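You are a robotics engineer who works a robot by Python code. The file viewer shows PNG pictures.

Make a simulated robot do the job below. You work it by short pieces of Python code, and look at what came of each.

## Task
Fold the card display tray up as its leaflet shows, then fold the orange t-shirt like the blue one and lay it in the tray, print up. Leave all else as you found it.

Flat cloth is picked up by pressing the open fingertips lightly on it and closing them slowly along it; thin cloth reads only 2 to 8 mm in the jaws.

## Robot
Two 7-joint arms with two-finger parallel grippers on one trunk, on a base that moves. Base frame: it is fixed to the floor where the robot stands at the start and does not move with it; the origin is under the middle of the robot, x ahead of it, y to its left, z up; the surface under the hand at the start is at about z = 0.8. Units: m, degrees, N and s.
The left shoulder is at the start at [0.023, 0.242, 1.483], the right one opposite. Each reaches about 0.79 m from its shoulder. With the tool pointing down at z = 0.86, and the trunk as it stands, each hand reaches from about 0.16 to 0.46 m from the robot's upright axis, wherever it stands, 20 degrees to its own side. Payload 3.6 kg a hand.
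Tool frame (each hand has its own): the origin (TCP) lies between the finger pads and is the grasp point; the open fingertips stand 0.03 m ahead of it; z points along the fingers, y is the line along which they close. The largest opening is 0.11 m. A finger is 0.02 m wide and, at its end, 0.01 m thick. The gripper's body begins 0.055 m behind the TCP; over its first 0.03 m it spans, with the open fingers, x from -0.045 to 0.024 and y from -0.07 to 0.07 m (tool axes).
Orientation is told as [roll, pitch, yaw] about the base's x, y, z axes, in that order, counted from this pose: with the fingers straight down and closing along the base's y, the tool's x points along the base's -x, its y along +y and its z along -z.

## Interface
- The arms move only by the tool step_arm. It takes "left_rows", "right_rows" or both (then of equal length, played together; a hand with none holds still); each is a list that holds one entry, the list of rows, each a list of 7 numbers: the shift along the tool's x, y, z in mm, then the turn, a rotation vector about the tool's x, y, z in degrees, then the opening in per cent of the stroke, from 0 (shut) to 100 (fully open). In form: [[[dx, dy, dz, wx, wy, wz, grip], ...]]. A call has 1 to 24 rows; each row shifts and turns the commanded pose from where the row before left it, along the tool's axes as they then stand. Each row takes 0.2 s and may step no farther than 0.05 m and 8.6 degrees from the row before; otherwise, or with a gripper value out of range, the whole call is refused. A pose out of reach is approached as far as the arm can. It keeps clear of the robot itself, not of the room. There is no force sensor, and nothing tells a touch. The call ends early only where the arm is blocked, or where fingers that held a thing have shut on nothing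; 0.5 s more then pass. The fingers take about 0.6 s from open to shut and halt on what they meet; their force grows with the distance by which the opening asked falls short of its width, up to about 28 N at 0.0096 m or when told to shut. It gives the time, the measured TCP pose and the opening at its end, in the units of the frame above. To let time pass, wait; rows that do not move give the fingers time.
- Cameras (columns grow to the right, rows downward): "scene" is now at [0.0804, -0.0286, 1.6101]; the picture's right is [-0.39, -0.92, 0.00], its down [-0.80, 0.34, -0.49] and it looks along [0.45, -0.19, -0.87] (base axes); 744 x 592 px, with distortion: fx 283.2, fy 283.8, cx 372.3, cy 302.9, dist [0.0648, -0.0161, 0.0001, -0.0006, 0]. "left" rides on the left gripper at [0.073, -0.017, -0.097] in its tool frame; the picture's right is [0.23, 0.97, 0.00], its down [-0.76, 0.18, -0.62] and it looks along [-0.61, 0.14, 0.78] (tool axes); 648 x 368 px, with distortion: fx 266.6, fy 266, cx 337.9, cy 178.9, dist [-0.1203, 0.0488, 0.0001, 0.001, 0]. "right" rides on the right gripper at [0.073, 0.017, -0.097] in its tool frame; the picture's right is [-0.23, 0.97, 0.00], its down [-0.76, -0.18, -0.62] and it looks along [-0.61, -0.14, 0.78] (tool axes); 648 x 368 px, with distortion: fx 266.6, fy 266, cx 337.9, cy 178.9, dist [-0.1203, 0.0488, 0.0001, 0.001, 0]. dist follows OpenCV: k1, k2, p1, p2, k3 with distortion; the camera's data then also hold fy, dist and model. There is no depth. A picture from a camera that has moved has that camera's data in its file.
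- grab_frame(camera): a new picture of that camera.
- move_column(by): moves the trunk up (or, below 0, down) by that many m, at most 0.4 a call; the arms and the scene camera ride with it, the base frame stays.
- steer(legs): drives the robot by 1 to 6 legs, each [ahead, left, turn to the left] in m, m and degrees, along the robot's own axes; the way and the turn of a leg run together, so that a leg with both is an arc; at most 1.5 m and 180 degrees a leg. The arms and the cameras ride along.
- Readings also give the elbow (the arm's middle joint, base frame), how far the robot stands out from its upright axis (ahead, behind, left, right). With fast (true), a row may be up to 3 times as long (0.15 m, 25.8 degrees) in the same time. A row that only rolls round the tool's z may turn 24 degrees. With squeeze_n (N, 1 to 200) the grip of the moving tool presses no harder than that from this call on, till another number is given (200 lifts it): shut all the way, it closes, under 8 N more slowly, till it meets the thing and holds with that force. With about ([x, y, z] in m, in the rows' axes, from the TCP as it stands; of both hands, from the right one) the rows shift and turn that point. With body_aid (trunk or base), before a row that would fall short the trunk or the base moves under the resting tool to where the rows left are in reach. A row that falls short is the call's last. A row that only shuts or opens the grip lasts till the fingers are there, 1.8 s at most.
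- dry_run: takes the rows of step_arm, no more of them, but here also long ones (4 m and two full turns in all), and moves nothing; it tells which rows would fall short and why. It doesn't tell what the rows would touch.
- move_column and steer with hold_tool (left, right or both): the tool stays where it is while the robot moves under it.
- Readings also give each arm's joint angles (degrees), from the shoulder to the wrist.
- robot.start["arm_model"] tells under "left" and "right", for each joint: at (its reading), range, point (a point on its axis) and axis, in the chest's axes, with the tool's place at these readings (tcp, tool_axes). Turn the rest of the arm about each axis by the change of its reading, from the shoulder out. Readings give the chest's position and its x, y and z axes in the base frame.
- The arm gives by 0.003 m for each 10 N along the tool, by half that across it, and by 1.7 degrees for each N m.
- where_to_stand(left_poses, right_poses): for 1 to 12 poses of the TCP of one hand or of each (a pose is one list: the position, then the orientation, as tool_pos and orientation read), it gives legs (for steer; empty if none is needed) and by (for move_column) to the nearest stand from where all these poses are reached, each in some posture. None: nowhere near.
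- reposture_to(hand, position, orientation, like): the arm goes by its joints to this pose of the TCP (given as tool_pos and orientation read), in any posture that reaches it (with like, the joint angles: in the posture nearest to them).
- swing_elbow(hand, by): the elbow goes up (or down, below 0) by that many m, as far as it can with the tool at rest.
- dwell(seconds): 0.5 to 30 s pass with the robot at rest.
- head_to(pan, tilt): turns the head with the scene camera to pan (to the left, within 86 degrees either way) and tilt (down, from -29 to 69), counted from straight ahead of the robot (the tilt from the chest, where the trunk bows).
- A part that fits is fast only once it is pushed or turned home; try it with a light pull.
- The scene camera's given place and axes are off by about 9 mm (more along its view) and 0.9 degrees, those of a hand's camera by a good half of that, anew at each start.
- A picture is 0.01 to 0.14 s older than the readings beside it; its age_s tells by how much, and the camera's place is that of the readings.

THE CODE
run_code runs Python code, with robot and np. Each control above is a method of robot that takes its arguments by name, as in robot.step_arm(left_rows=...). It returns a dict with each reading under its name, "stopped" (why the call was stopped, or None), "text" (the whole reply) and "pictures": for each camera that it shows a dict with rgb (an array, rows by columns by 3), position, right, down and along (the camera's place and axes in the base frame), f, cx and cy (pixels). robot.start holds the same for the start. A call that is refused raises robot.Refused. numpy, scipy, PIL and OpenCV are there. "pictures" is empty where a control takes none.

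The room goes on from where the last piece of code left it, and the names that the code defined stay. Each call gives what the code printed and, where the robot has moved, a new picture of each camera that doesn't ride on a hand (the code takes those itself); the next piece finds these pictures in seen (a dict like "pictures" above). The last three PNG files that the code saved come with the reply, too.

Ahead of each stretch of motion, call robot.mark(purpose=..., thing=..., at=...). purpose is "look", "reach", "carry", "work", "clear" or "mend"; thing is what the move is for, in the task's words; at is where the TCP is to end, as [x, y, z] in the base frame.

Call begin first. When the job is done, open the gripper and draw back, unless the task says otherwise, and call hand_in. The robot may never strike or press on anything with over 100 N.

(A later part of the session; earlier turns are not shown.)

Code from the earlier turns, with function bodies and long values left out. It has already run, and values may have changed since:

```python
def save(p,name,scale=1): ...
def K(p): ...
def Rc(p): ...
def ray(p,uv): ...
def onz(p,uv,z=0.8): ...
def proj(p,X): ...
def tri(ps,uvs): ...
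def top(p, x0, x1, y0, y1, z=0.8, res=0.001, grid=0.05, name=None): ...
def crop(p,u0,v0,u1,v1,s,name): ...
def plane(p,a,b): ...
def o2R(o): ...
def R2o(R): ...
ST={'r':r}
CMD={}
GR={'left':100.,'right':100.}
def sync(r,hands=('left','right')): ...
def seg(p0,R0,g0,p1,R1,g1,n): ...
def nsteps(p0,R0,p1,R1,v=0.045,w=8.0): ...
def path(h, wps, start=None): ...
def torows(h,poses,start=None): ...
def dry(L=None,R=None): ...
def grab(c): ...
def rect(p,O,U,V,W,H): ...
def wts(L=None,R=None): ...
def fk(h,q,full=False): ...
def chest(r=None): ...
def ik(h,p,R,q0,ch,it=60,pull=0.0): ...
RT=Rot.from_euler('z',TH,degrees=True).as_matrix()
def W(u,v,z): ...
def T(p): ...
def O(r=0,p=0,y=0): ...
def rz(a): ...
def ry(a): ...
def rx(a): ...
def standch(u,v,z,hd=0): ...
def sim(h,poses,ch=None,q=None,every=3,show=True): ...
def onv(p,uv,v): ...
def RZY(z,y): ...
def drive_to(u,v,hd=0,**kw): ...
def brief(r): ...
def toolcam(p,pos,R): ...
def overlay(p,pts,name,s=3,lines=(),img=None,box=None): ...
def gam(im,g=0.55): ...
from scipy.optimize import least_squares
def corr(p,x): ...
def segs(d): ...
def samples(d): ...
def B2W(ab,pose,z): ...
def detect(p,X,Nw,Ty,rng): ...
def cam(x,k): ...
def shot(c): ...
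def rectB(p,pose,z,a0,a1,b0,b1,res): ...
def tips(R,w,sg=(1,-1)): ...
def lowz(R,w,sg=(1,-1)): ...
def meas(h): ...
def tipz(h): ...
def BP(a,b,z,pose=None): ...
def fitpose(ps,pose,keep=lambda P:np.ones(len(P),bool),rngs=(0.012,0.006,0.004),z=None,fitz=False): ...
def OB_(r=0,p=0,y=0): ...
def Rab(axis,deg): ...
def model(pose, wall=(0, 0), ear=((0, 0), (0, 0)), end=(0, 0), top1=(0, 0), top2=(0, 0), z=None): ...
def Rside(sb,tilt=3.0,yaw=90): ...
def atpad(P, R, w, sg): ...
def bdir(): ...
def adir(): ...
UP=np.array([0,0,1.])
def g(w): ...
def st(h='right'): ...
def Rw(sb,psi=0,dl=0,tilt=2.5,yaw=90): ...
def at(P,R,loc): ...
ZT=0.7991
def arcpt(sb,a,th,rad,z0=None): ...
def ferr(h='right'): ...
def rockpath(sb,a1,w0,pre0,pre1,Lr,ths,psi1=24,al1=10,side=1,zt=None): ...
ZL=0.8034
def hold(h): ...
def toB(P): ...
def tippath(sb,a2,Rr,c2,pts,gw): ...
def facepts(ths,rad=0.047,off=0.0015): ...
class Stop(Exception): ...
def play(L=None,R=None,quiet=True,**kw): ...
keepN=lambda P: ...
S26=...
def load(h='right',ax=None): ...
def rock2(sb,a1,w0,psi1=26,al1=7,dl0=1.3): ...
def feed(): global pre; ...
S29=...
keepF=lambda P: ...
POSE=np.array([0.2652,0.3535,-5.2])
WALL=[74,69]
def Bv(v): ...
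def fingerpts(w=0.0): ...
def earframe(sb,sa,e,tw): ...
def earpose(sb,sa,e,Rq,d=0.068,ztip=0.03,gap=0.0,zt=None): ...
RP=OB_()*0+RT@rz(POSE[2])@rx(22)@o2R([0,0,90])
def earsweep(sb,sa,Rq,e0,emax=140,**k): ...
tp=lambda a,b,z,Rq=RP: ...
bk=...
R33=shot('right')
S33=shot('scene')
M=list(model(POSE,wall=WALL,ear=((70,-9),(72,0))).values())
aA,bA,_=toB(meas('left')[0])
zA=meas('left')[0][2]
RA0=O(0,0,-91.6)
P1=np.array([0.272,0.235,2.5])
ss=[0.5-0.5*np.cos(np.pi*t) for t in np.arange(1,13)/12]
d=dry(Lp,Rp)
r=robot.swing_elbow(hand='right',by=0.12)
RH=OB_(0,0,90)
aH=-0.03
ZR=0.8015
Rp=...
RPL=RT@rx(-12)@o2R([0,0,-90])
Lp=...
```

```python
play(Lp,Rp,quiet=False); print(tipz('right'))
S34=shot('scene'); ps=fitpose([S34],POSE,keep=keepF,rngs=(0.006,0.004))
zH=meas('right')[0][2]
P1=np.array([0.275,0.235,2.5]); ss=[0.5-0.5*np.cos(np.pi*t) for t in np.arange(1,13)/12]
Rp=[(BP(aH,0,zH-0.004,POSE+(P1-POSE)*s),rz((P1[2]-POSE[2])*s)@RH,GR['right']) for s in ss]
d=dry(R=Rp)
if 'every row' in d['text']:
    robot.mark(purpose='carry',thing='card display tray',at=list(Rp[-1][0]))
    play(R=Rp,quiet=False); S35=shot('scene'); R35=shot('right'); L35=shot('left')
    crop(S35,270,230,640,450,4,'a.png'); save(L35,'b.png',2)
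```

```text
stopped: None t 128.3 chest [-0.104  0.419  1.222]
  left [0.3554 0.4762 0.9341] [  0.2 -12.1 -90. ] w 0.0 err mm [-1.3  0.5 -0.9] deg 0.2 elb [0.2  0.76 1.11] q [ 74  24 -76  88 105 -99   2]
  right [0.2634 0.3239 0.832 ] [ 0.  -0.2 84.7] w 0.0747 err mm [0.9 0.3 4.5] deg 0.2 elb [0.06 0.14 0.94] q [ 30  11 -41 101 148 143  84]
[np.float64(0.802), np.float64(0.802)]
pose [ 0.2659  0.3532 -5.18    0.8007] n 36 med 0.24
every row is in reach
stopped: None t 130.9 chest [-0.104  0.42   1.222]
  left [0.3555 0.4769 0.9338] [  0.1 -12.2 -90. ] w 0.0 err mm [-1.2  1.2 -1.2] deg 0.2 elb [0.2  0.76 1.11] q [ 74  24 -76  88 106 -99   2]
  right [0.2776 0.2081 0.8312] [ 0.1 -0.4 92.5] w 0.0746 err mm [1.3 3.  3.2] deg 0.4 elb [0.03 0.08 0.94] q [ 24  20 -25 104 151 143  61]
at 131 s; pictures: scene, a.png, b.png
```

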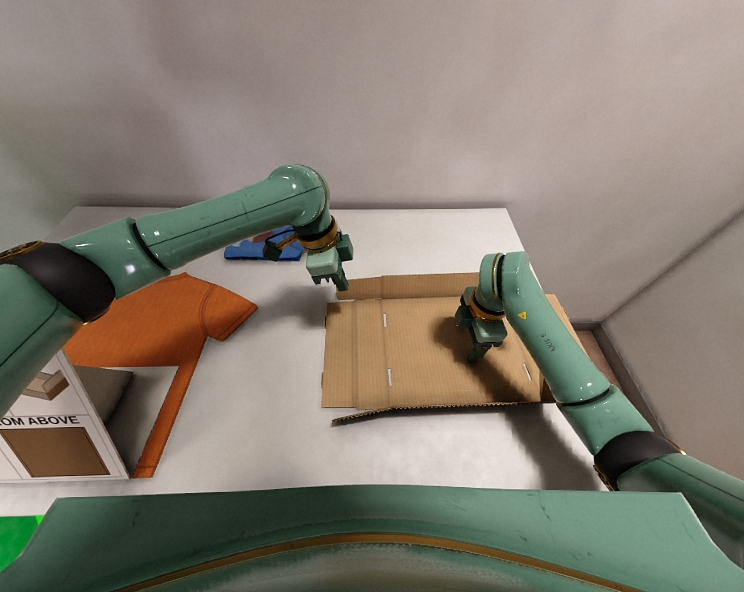

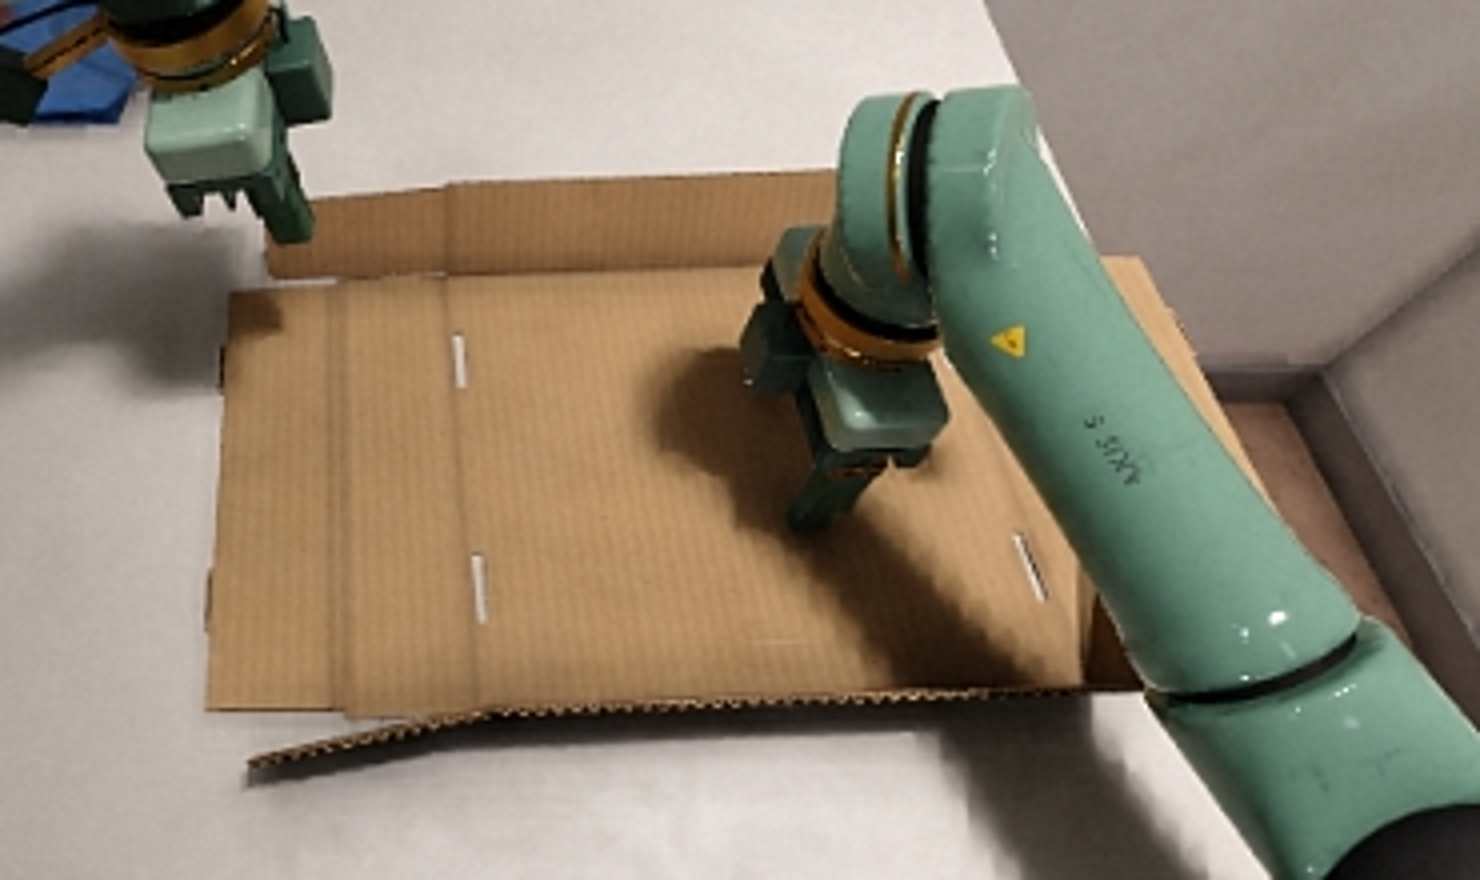

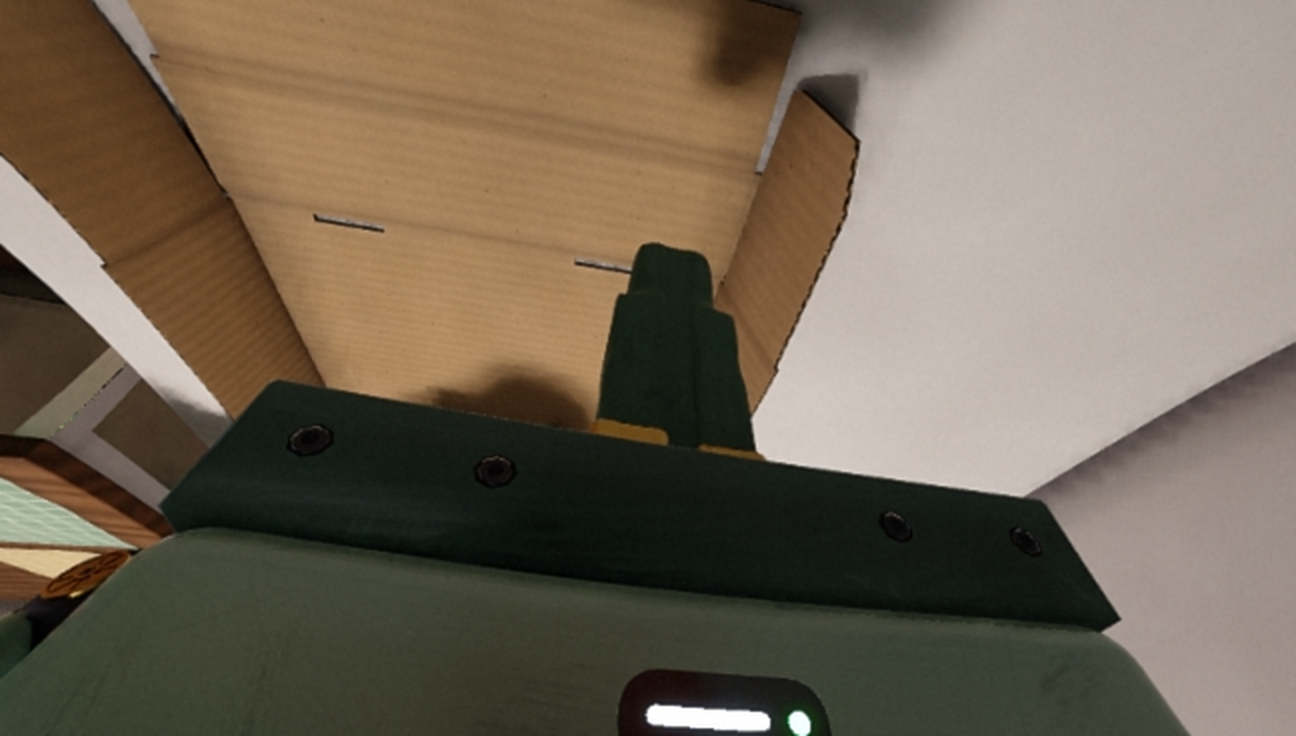

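```python
ps=fitpose([S35],[0.277,0.24,1.5],keep=keepF,rngs=(0.01,0.006,0.004)); pl=fitpose([L35],ps,keep=keepF,rngs=(0.006,0.004),fitz=True)
POSE=(ps+pl)/2; WALL=[74,66]
RPL=RT@rz(POSE[2])@ry(-14)@rx(-18)@o2R([0,0,-90])
tpl=lambda a,b,z,Rq=RPL: BP(a,b,z)-Rq@[0,0,0.03]
s0=earpose(1,1,-3,RPL,gap=0.011,zt=0.801); sw,bk=earsweep(1,1,RPL,-3,zt=0.801)
Lp=path('left',[(s0[0]+UP*0.06-bdir()*0.02,RPL,0,3),(s0[0]+UP*0.03,RPL,0,1),(s0[0],RPL,0,1)])+sw
Rp=[(meas('right')[0]-UP*0.004,CMD['right'][1],GR['right'])]
print([np.round(toB(p[0]+p[1]@[0,0,0.03]),3).tolist() for p in Lp])
d=dry(Lp+bk,Rp)
if 'every row' in d['text']:
    robot.mark(purpose='work',thing='far left ear of the card display tray',at=list(Lp[-1][0]))
    play(Lp,Rp); st('left'); L36=shot('left')
    play(bk+[earpose(1,1,52,RPL,zt=0.801)],hold('right'),quiet=False); L37=shot('left'); S37=shot('scene')
    M=list(model(POSE,wall=WALL,ear=((70,-9),(70,70))).values()); overlay(L37,[],'b.png',2,M,gam(L37['rgb'])); overlay(S37,[],'c.png',4,M,None,(280,240,630,450))
```

```text
pose [0.2758 0.2397 1.7499 0.8007] n 42 med 0.23
pose [0.3681 0.233  1.9064 0.7913] n 13 med 0.2
[[0.224, 0.088, 0.901], [0.216, 0.134, 0.896], [0.208, 0.18, 0.891], [0.208, 0.2, 0.861], [0.208, 0.2, 0.831], [0.213, 0.185, 0.831], [0.224, 0.157, 0.831], [0.213, 0.116, 0.831], [0.178, 0.086, 0.831], [0.152, 0.078, 0.831], [0.128, 0.079, 0.831], [0.103, 0.089, 0.831], [0.1, 0.09, 0.831], [0.1, 0.09, 0.831]]
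every row is in reach
w 0.0 err [-1.2  0.4 -0.5] tip [np.float64(0.8275), np.float64(0.8258)] rot [-0.2  0.1  0. ] t 134.0
stopped: None t 135.4 chest [-0.104  0.419  1.222]
  left [0.4124 0.4538 0.8577] [ 14.6 -17.8 -92.6] w 0.0 err mm [-1.2  0.6 -1. ] deg 0.4 elb [0.18 0.73 1.06] q [ 64  18 -73  76  79 -76 -14]
  right [0.2789 0.2081 0.831 ] [ 0.1 -0.1 92.5] w 0.0746 err mm [1.2 0.1 3.8] deg 0.1 elb [0.03 0.08 0.94] q [ 25  20 -25 104 150 143  61]
at 135 s; pictures: scene, b.png, c.png
```

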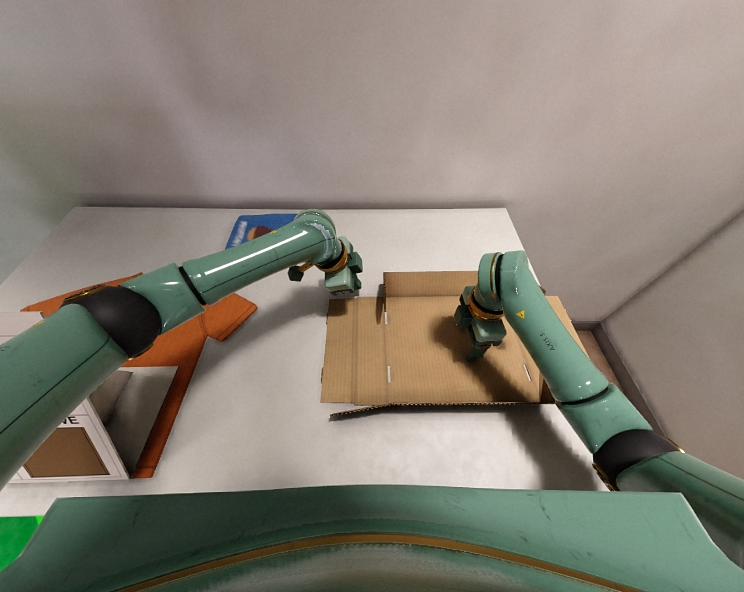

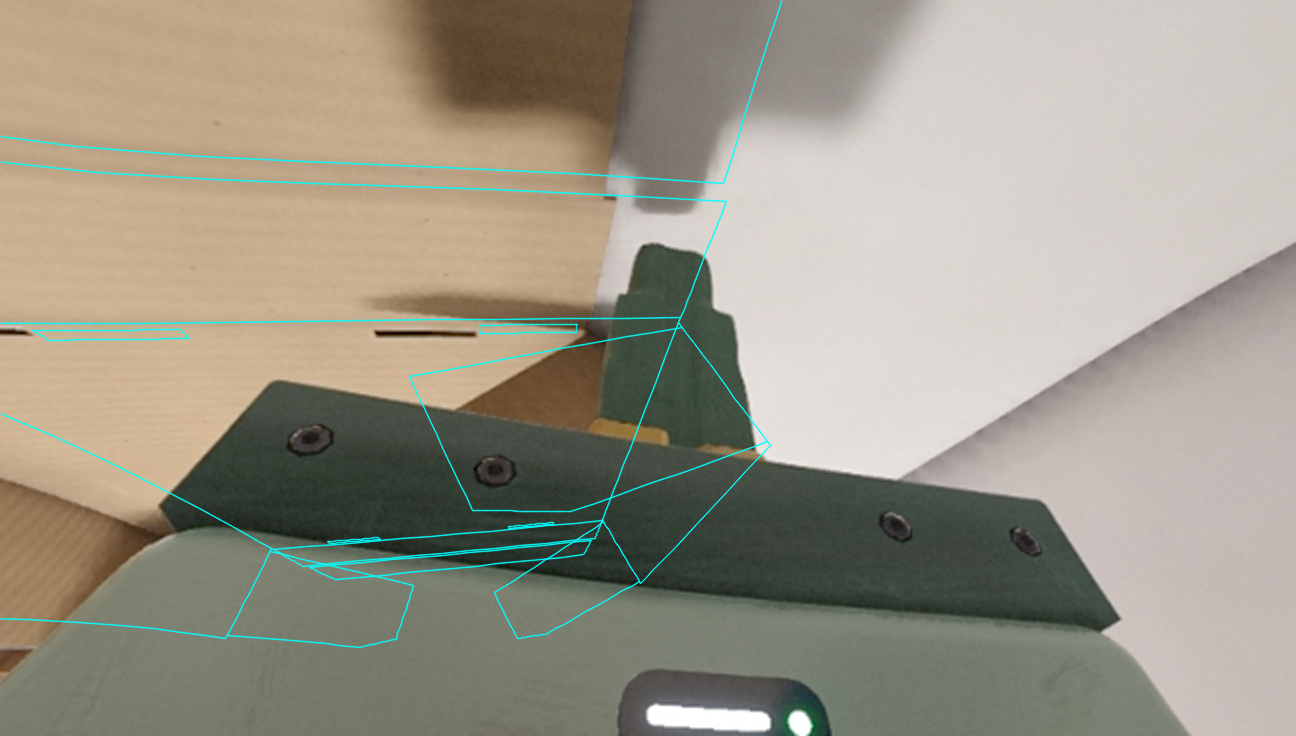

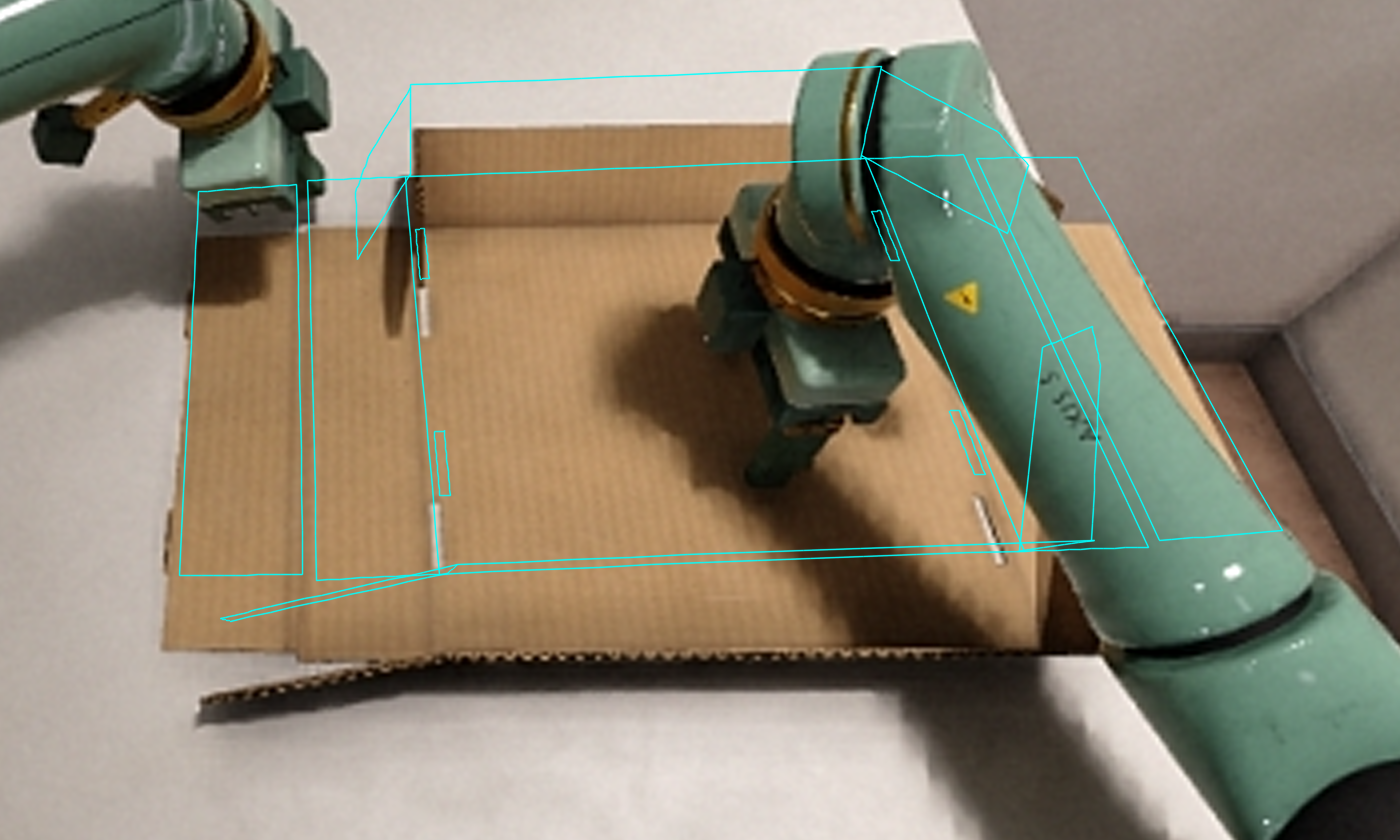

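```python
ps=fitpose([S37],[0.279,0.24,0.3],keep=keepF,rngs=(0.01,0.006,0.004)); POSE=ps.copy()
def fitang(p,uv,fn,x0):
    r=least_squares(lambda x:(proj(p,fn(*x))-np.array(uv)).ravel(),x0); print(np.round(r.x,1),'res',np.round(r.fun,1)); return r.x
M=list(model(POSE,wall=(74,64),ear=((70,-9),(70,88))).values()); overlay(L37,[],'a.png',2,M,gam(L37['rgb'])); overlay(S37,[],'b.png',8,M,None,(320,255,500,430))
M=list(model(POSE,wall=(74,64),ear=((70,-9),(70,170))).values()); overlay(L36,[],'c.png',2,M,gam(L36['rgb']))
```

```text
pose [0.2774 0.238  0.0396 0.8007] n 38 med 0.21
at 135 s; pictures: a.png, b.png, c.png
```

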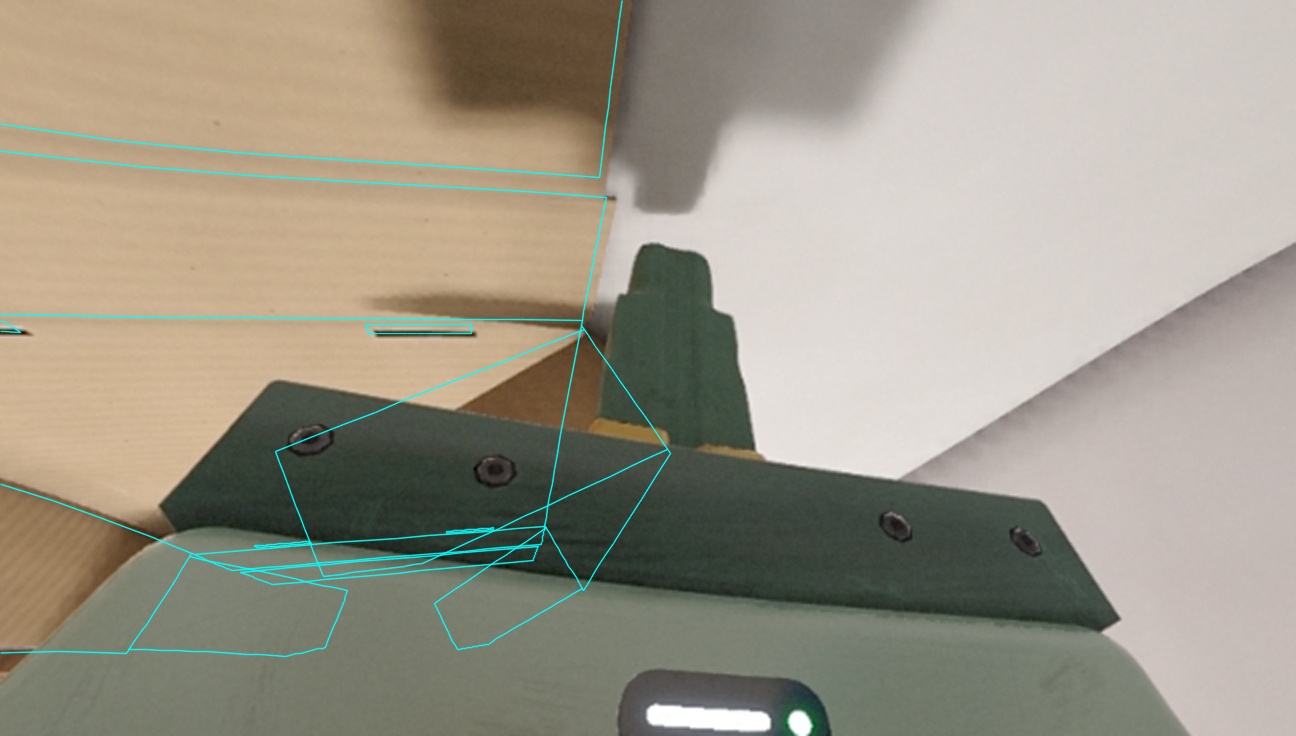

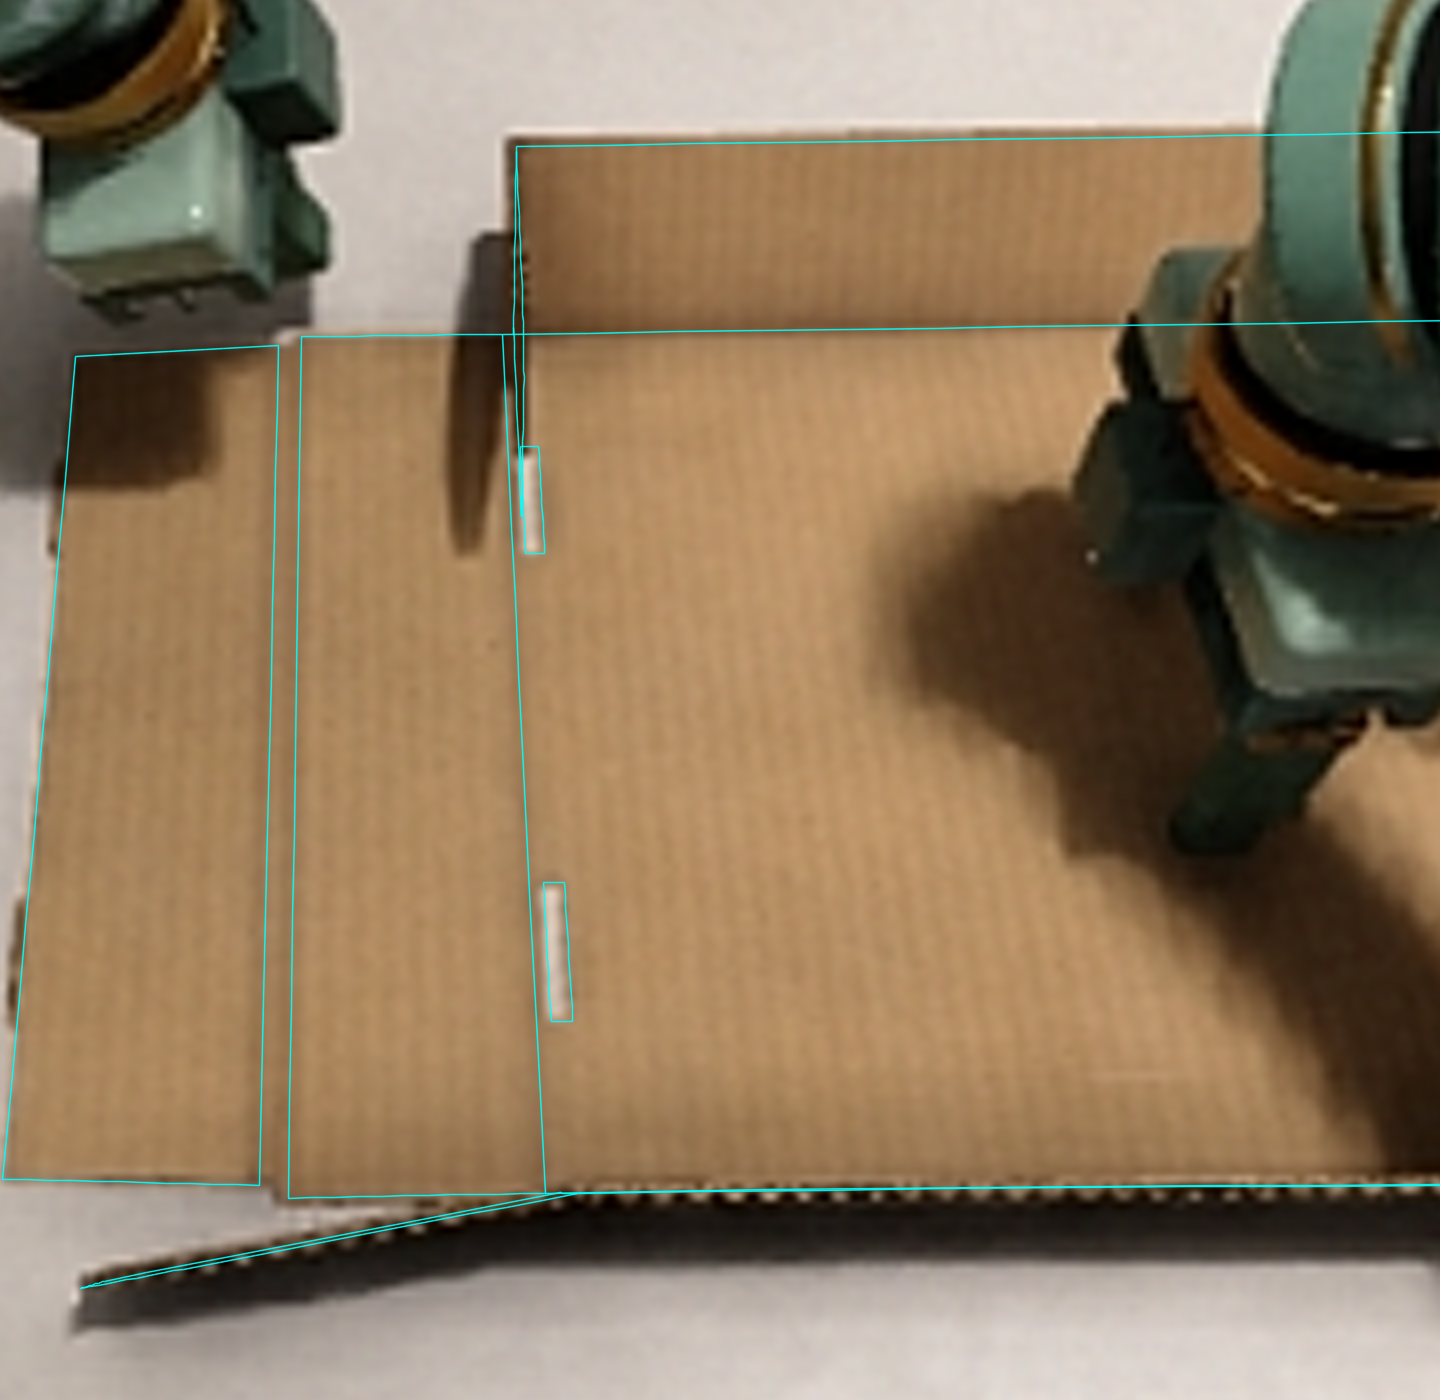

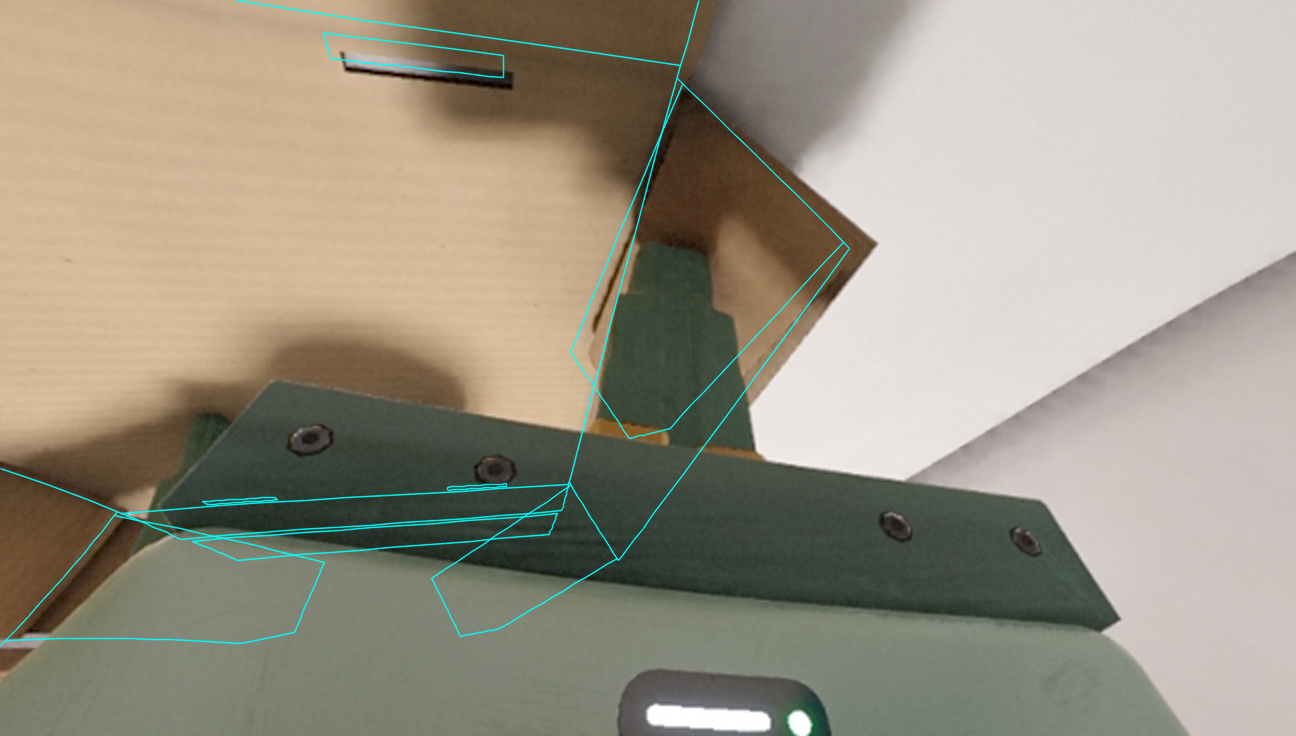

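```python
WALL=[74,63]; POSE=np.array([0.2765,0.239,0.0])
LEAF={'v':(0.815,1.225),'bot':(0.042,0.81),'top':(0.20,1.068)}
def leafdist(P):
    q=T(P); b=np.array(LEAF['bot']); t=np.array(LEAF['top']); s=np.clip((np.array([q[0],q[2]])-b)@(t-b)/((t-b)@(t-b)),0,1); c=b+s*(t-b)
    return np.linalg.norm([q[0]-c[0],q[2]-c[1],q[1]-np.clip(q[1],*LEAF['v'])])
def clear(h,poses):
    q=np.array(ST['r'][h+'_joint angles']); ch=chest(); m=9; zmin=9
    for p,R,gg in poses:
        q,e,pts=ik(h,p,R,q,ch); pp=np.vstack([np.linspace(pts[1],pts[3],6),np.linspace(pts[3],pts[5],8),np.linspace(pts[5],p,5)])
        m=min(m,min(leafdist(x_) for x_ in pp)); zmin=min(zmin,pts[3][2])
    print('min axis distance to leaflet %.3f, lowest elbow %.2f, last q'%(m,zmin),np.round(q), 'elb',np.round(T(pts[3]),2))
RN=RT@rx(-10)@o2R([0,0,-80])
s0=earpose(-1,1,-9,RN,gap=0.011,zt=0.801); sw,bk=earsweep(-1,1,RN,-9,emax=142,zt=0.801)
Lp=path('left',[(tpl(0.235,0.0,0.85,RN),RN,0,4),(tpl(0.225,-0.10,0.878,RN),RN,0,3),(s0[0]+UP*0.046,RN,0,2),(s0[0]+UP*0.022,RN,0,1),(s0[0],RN,0,1)])+sw
clear('left',Lp+bk); d=dry(Lp+bk,hold('right'))
```

```text
min axis distance to leaflet 0.042, lowest elbow 1.03, last q [ 63.  21. -88. 111.  87. -98.  40.] elb [0.17 0.74 1.05]
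every row is in reach
at 135 s; pictures: scene
```

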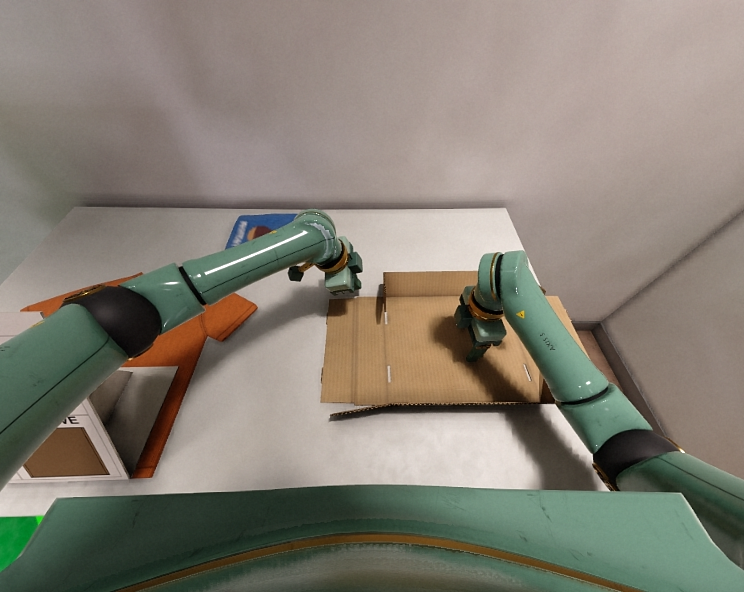

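```python
def swingq(h,dz):
    q=np.array(ST['r'][h+'_joint angles']); ch=chest(); p,R=CMD[h]; q,e,pts=ik(h,p,R,q,ch); z0=pts[3][2]
    for k in range(200):
        tp_,TR,pp,axs=fk(h,q,True); J=np.vstack([np.cross(axs,tp_-pp).T,axs.T]); nv=np.linalg.svd(J)[2][-1]
        dzz=(ch[1]@(np.cross(axs[:3],pp[3]-pp[:3]).T@nv[:3]))[2]
        q,e,pts=ik(h,p,R,q+np.sign(dzz*dz)*nv*1.5,ch,it=8)
        if abs(pts[3][2]-z0)>=abs(dz): break
    return q,pts
def clear(h,poses,q=None):
    q=np.array(ST['r'][h+'_joint angles'] if q is None else q); ch=chest(); m=9; zmin=9; em=0; wst=None
    for p,R,gg in poses:
        q,e,pts=ik(h,p,R,q,ch); pp=np.vstack([np.linspace(pts[1],pts[3],6),np.linspace(pts[3],pts[5],8),np.linspace(pts[5],p,5)]); em=max(em,e)
        dd=min(leafdist(x_) for x_ in pp)
        if dd<m: m=dd; wst=np.round(T(pts[3]),2)
        zmin=min(zmin,pts[3][2])
    print('leaflet dist %.3f at elb'%m,wst,'lowest elbow %.2f ikerr %.4f last q'%(zmin,em),np.round(q), 'elb',np.round(T(pts[3]),2)); return q
for dz in (-0.04,-0.07,-0.09,0.08,0.12):
    q,pts=swingq('left',dz); print(dz,np.round(q),np.round(T(pts[3]),2)); clear('left',Lp+bk,q)
```

```text
-0.04 [ 54.  13. -55.  76.  72. -88. -18.] [0.16 0.71 1.02]
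leaflet dist 0.050 at elb [0.13 0.78 1.02] lowest elbow 0.98 ikerr 0.0000 last q [  51.   19.  -74.  111.   87. -113.   39.] elb [0.14 0.73 1.01]
-0.07 [ 45.   6. -38.  76.  63. -98. -23.] [0.13 0.67 0.99]
leaflet dist 0.071 at elb [0.1  0.76 0.98] lowest elbow 0.95 ikerr 0.0000 last q [  42.   16.  -65.  111.   86. -123.   38.] elb [0.11 0.72 0.98]
-0.09 [  38.   -9.  -16.   76.   47. -108.  -35.] [0.1  0.6  0.97]
leaflet dist 0.091 at elb [0.08 0.74 0.96] lowest elbow 0.93 ikerr 0.0000 last q [  38.   13.  -60.  111.   85. -128.   37.] elb [0.09 0.71 0.96]
0.08 [  84.   18. -105.   76.   91.  -54.  -12.] [0.21 0.73 1.14]
leaflet dist 0.091 at elb [0.2  0.76 1.14] lowest elbow 1.13 ikerr 0.0000 last q [  83.   18. -109.  111.   88.  -75.   40.] elb [0.21 0.73 1.14]
0.12 [  92.   15. -120.   76.   98.  -42.  -14.] [0.22 0.71 1.18]
leaflet dist 0.126 at elb [0.22 0.74 1.17] lowest elbow 1.16 ikerr 0.0000 last q [  89.   16. -115.  111.   88.  -68.   41.] elb [0.22 0.72 1.16]
at 135 s; pictures: none, as the robot has not moved
```

```python
robot.mark(purpose='reach',thing='near left ear of the card display tray',at=list(s0[0]))
r=robot.swing_elbow(hand='left',by=0.12); ST['r']=r; brief(r)
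L1_=path('left',[(tpl(0.235,0.0,0.85,RN),RN,0,4)])
play(L1_,hold('right'),quiet=False)
Lp=path('left',[(tpl(0.225,-0.10,0.878,RN),RN,0,3),(s0[0]+UP*0.046,RN,0,2),(s0[0]+UP*0.022,RN,0,1),(s0[0],RN,0,1)])+sw
clear('left',Lp+bk); d=dry(Lp+bk,hold('right'))
```

```text
stopped: None t 136.8 chest [-0.104  0.419  1.223]
  left [0.4123 0.4534 0.8576] [ 14.6 -17.7 -92.5] w 0.0 err mm [-1.3  0.2 -1.1] deg 0.3 elb [0.22 0.72 1.18] q [  92   15 -119   76   97  -43  -13]
  right [0.2789 0.2082 0.831 ] [ 0.1 -0.1 92.5] w 0.0746 err mm [1.2 0.1 3.8] deg 0.1 elb [0.03 0.08 0.94] q [ 25  20 -25 104 150 143  61]
stopped: None t 138.0 chest [-0.104  0.419  1.222]
  left [0.2756 0.4797 0.8789] [ -1.6 -10.1 -79.8] w 0.0 err mm [-0.9  0.5 -0.6] deg 0.3 elb [0.22 0.74 1.23] q [ 102   20 -126  104  102  -52   17]
  right [0.2789 0.2082 0.831 ] [ 0.1 -0.1 92.5] w 0.0746 err mm [1.2 0.1 3.8] deg 0.1 elb [0.03 0.08 0.94] q [ 25  20 -25 104 150 143  61]
leaflet dist 0.138 at elb [0.22 0.74 1.18] lowest elbow 1.17 ikerr 0.0000 last q [  90.   15. -117.  111.   88.  -66.   41.] elb [0.22 0.71 1.17]
every row is in reach
at 138 s; pictures: scene
```

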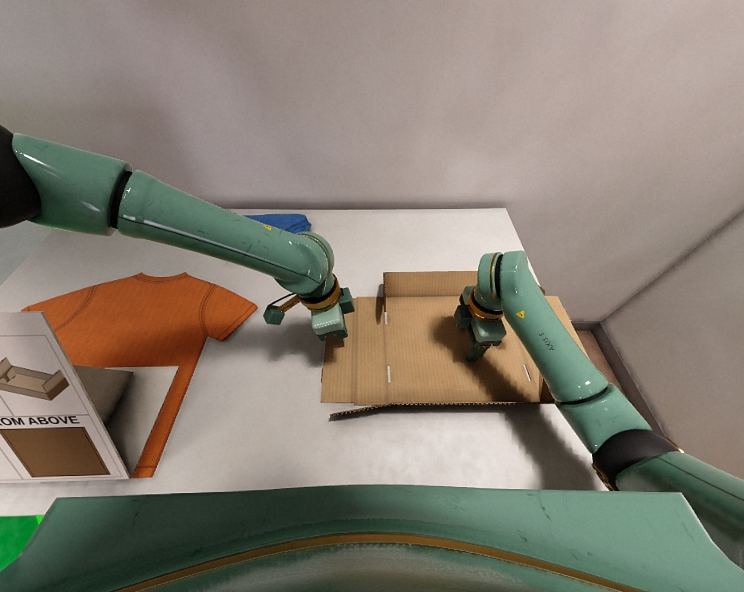

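```python
robot.mark(purpose='work',thing='near left ear of the card display tray',at=list(Lp[-1][0]))
play(Lp,hold('right')); st('left')
play(bk+[earpose(-1,1,55,RN,zt=0.801)],hold('right'),quiet=False); L38=shot('left'); S38=shot('scene')
ps=fitpose([S38],POSE,keep=keepF,rngs=(0.006,0.004))
M=list(model(ps,wall=WALL,ear=((70,72),(70,88))).values()); overlay(S38,[],'c.png',4,M,None,(280,240,630,450))
```

```text
w 0.0 err [-1.6  0.  -0.4] tip [np.float64(0.8286), np.float64(0.8288)] rot [-0.  -0.1 -0.1] t 141.3
stopped: None t 142.7 chest [-0.104  0.419  1.222]
  left [0.182  0.4412 0.8597] [ -1.8 -10.  -79.9] w 0.0 err mm [-1.7  0.3 -0.8] deg 0.2 elb [0.23 0.71 1.21] q [  99   13 -128  116   84  -54   45]
  right [0.2789 0.2082 0.831 ] [ 0.1 -0.1 92.5] w 0.0746 err mm [1.2 0.1 3.8] deg 0.1 elb [0.03 0.08 0.94] q [ 25  20 -25 104 150 143  61]
pose [0.2748 0.2384 0.691  0.8007] n 12 med 0.08
at 143 s; pictures: scene, c.png
```

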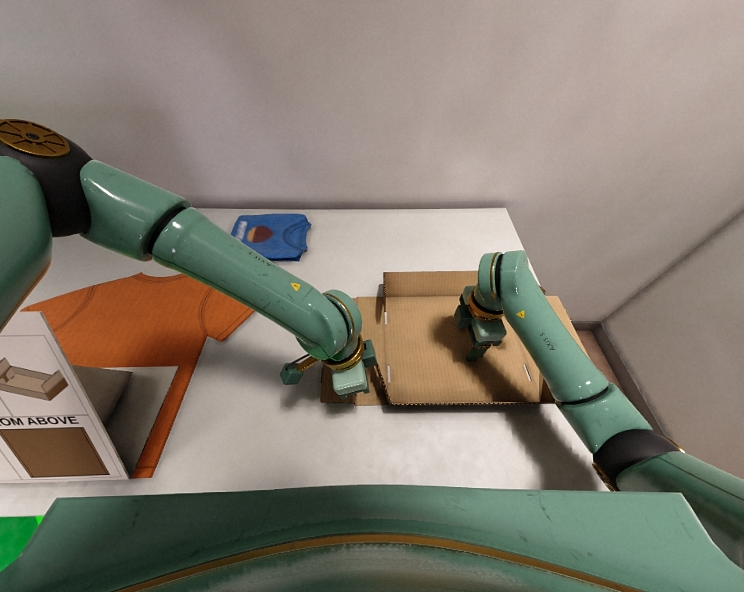

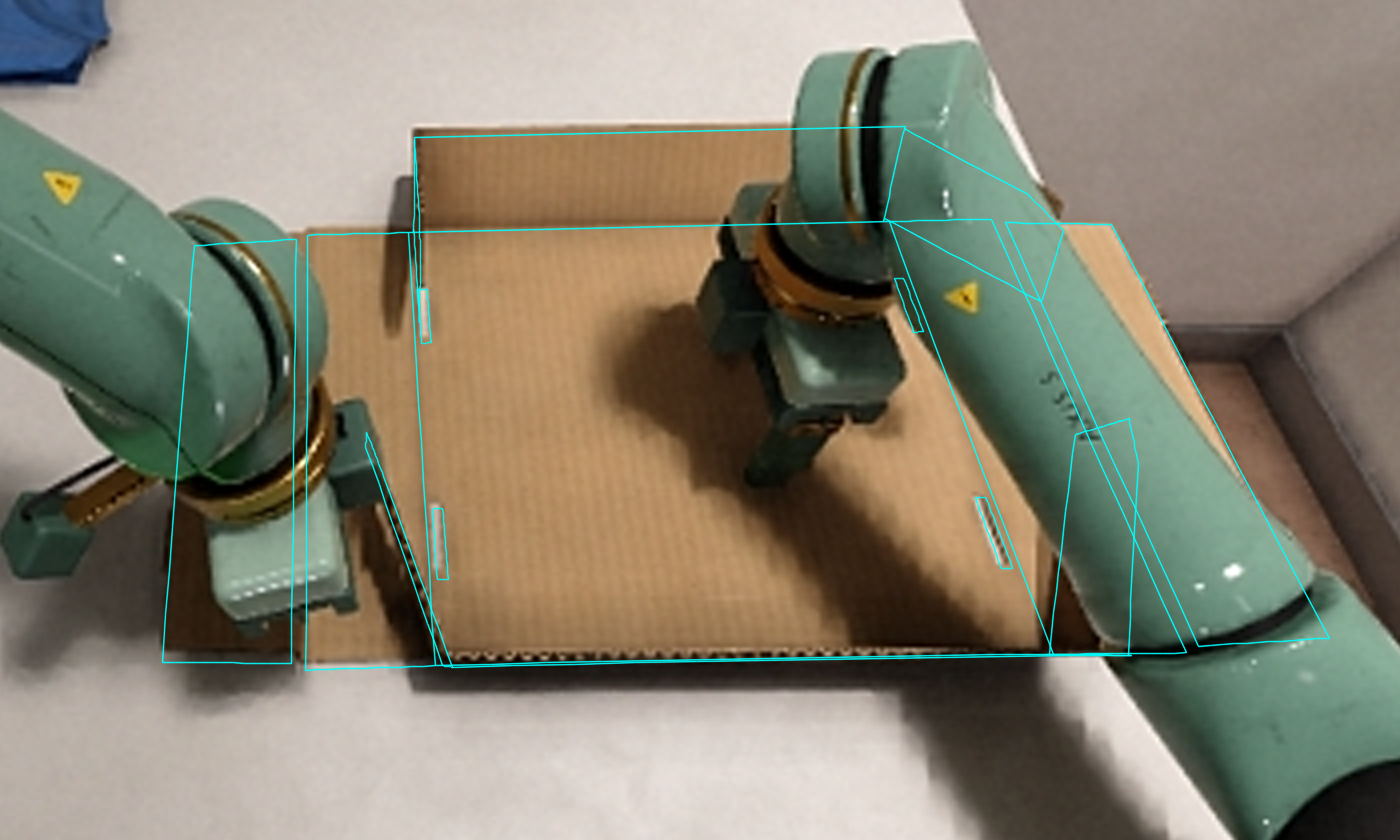

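```python
POSE=np.array([0.2768,0.2385,0.05])
print('table edge',[np.round(T(onz(S29,[uv],0.798)[0]),3) for uv in ([540,282],[556,318])],[np.round(T(onz(S26,[uv],0.798)[0]),3) for uv in ([523,243],[548,301])])
ZTL=0.801
RHL=RT@rz(POSE[2])@rx(-22)@ry(-1.2)@o2R([0,0,-90]); aL=0.06
print(np.round(RT.T@RHL,2))
def holdL(w,dz):   # near finger's low corner stays at b=0.051 on the floor
    c=np.array([0.01,-w/2,0.03]); return (at(BP(aL,0.052,ZL+dz),RHL,c),RHL,g(w))
print(np.round(toB(holdL(0.11,0)[0]),3), np.round(toB(holdL(0.11,0)[0]+RHL@[0.01,0.055,0.03]),4))
Lp=path('left',[(CMD['left'][0]+UP*0.045+adir()*0.008,None,10,1),(BP(0.17,-0.04,0.945),None,40,2),(holdL(0.11,0.105)[0]+bdir()*0.004,RHL,100,4),(holdL(0.11,0.05)[0]+bdir()*0.004,RHL,100,2),(holdL(0.11,0.008)[0],RHL,100,1),(holdL(0.11,-0.004)[0],RHL,100,2)])
clear('left',Lp); dry(Lp,hold('right'))
def XE(x,z,b=0.015,sa=-1,zt=None): return BP(sa*(0.1472-x),b,(ZT if zt is None else zt)+z)
def RE(al,yaw): return RT@rz(POSE[2])@rx(al)@o2R([0,0,yaw])
R1_=RE(42,90); cP=[-0.01,0,0.03]
Rp=path('right',[(CMD['right'][0]+UP*0.045,None,50,1),(BP(-0.07,0.0,0.935),RE(8,90),20,2),(BP(-0.21,0.01,0.935),RE(25,90),0,3),(at(XE(-0.158,0.035),R1_,cP),R1_,0,3),(at(XE(-0.135,0.0),R1_,cP),R1_,0,1),(at(XE(-0.112,-0.028),R1_,cP),R1_,0,1)])
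sim('right',Rp); dry(R=Rp)
```

```text
table edge [array([ 0.446, -0.015,  0.798]), array([ 0.339, -0.013,  0.798])] [array([ 0.588, -0.017,  0.798]), array([ 0.387, -0.012,  0.798])]
[[-0.    1.    0.02]
 [ 0.93  0.01 -0.37]
 [-0.37  0.02 -0.93]]
[0.062 0.106 0.836] [0.0609 0.162  0.8055]
leaflet dist 0.208 at elb [0.22 0.72 1.25] lowest elbow 1.11 ikerr 0.0000 last q [  78.  -11. -104.   40.  116.  -60.  -27.] elb [0.2  0.57 1.11]
every row is in reach
0 [0.278 0.208 0.872] q [ 30  25 -29 109 151 153  60] err 0.0000 elb [0.05 0.06 0.96] wr [0.28 0.21 1.06]
3 [0.28  0.122 0.935] q [ 28  32  -7 110 162 163  43] err 0.0000 elb [0.03 0.01 0.98] wr [0.28 0.08 1.12]
5 [0.287 0.029 0.935] q [ 27  35   9  94 164 164  21] err 0.0121 elb [ 0.03 -0.01  0.99] wr [ 0.29 -0.05  1.11]
6 [ 0.288 -0.002  0.914] q [ 27  34  14  84 164 164  13] err 0.0028 elb [ 0.03 -0.    0.99] wr [ 0.29 -0.1   1.08]
9 [ 0.292 -0.094  0.85 ] q [ 50  36  31  29 151 147 -12] err 0.0000 elb [ 0.1  -0.02  1.06] wr [ 0.29 -0.22  0.99]
11 [ 0.292 -0.048  0.787] q [ 46  26  44  31 146 137  -7] err 0.0000 elb [0.1  0.02 1.02] wr [ 0.29 -0.18  0.93]
right hand would fall short: row 6 (row 6: joint 5, 6 at its end (1 is at the shoulder); short by 0.032 m and 4.0 degrees; another posture of the arm reaches the last pose; with body_aid the robot looks for a place from which the rows are in reach)
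at 143 s; pictures: scene
```

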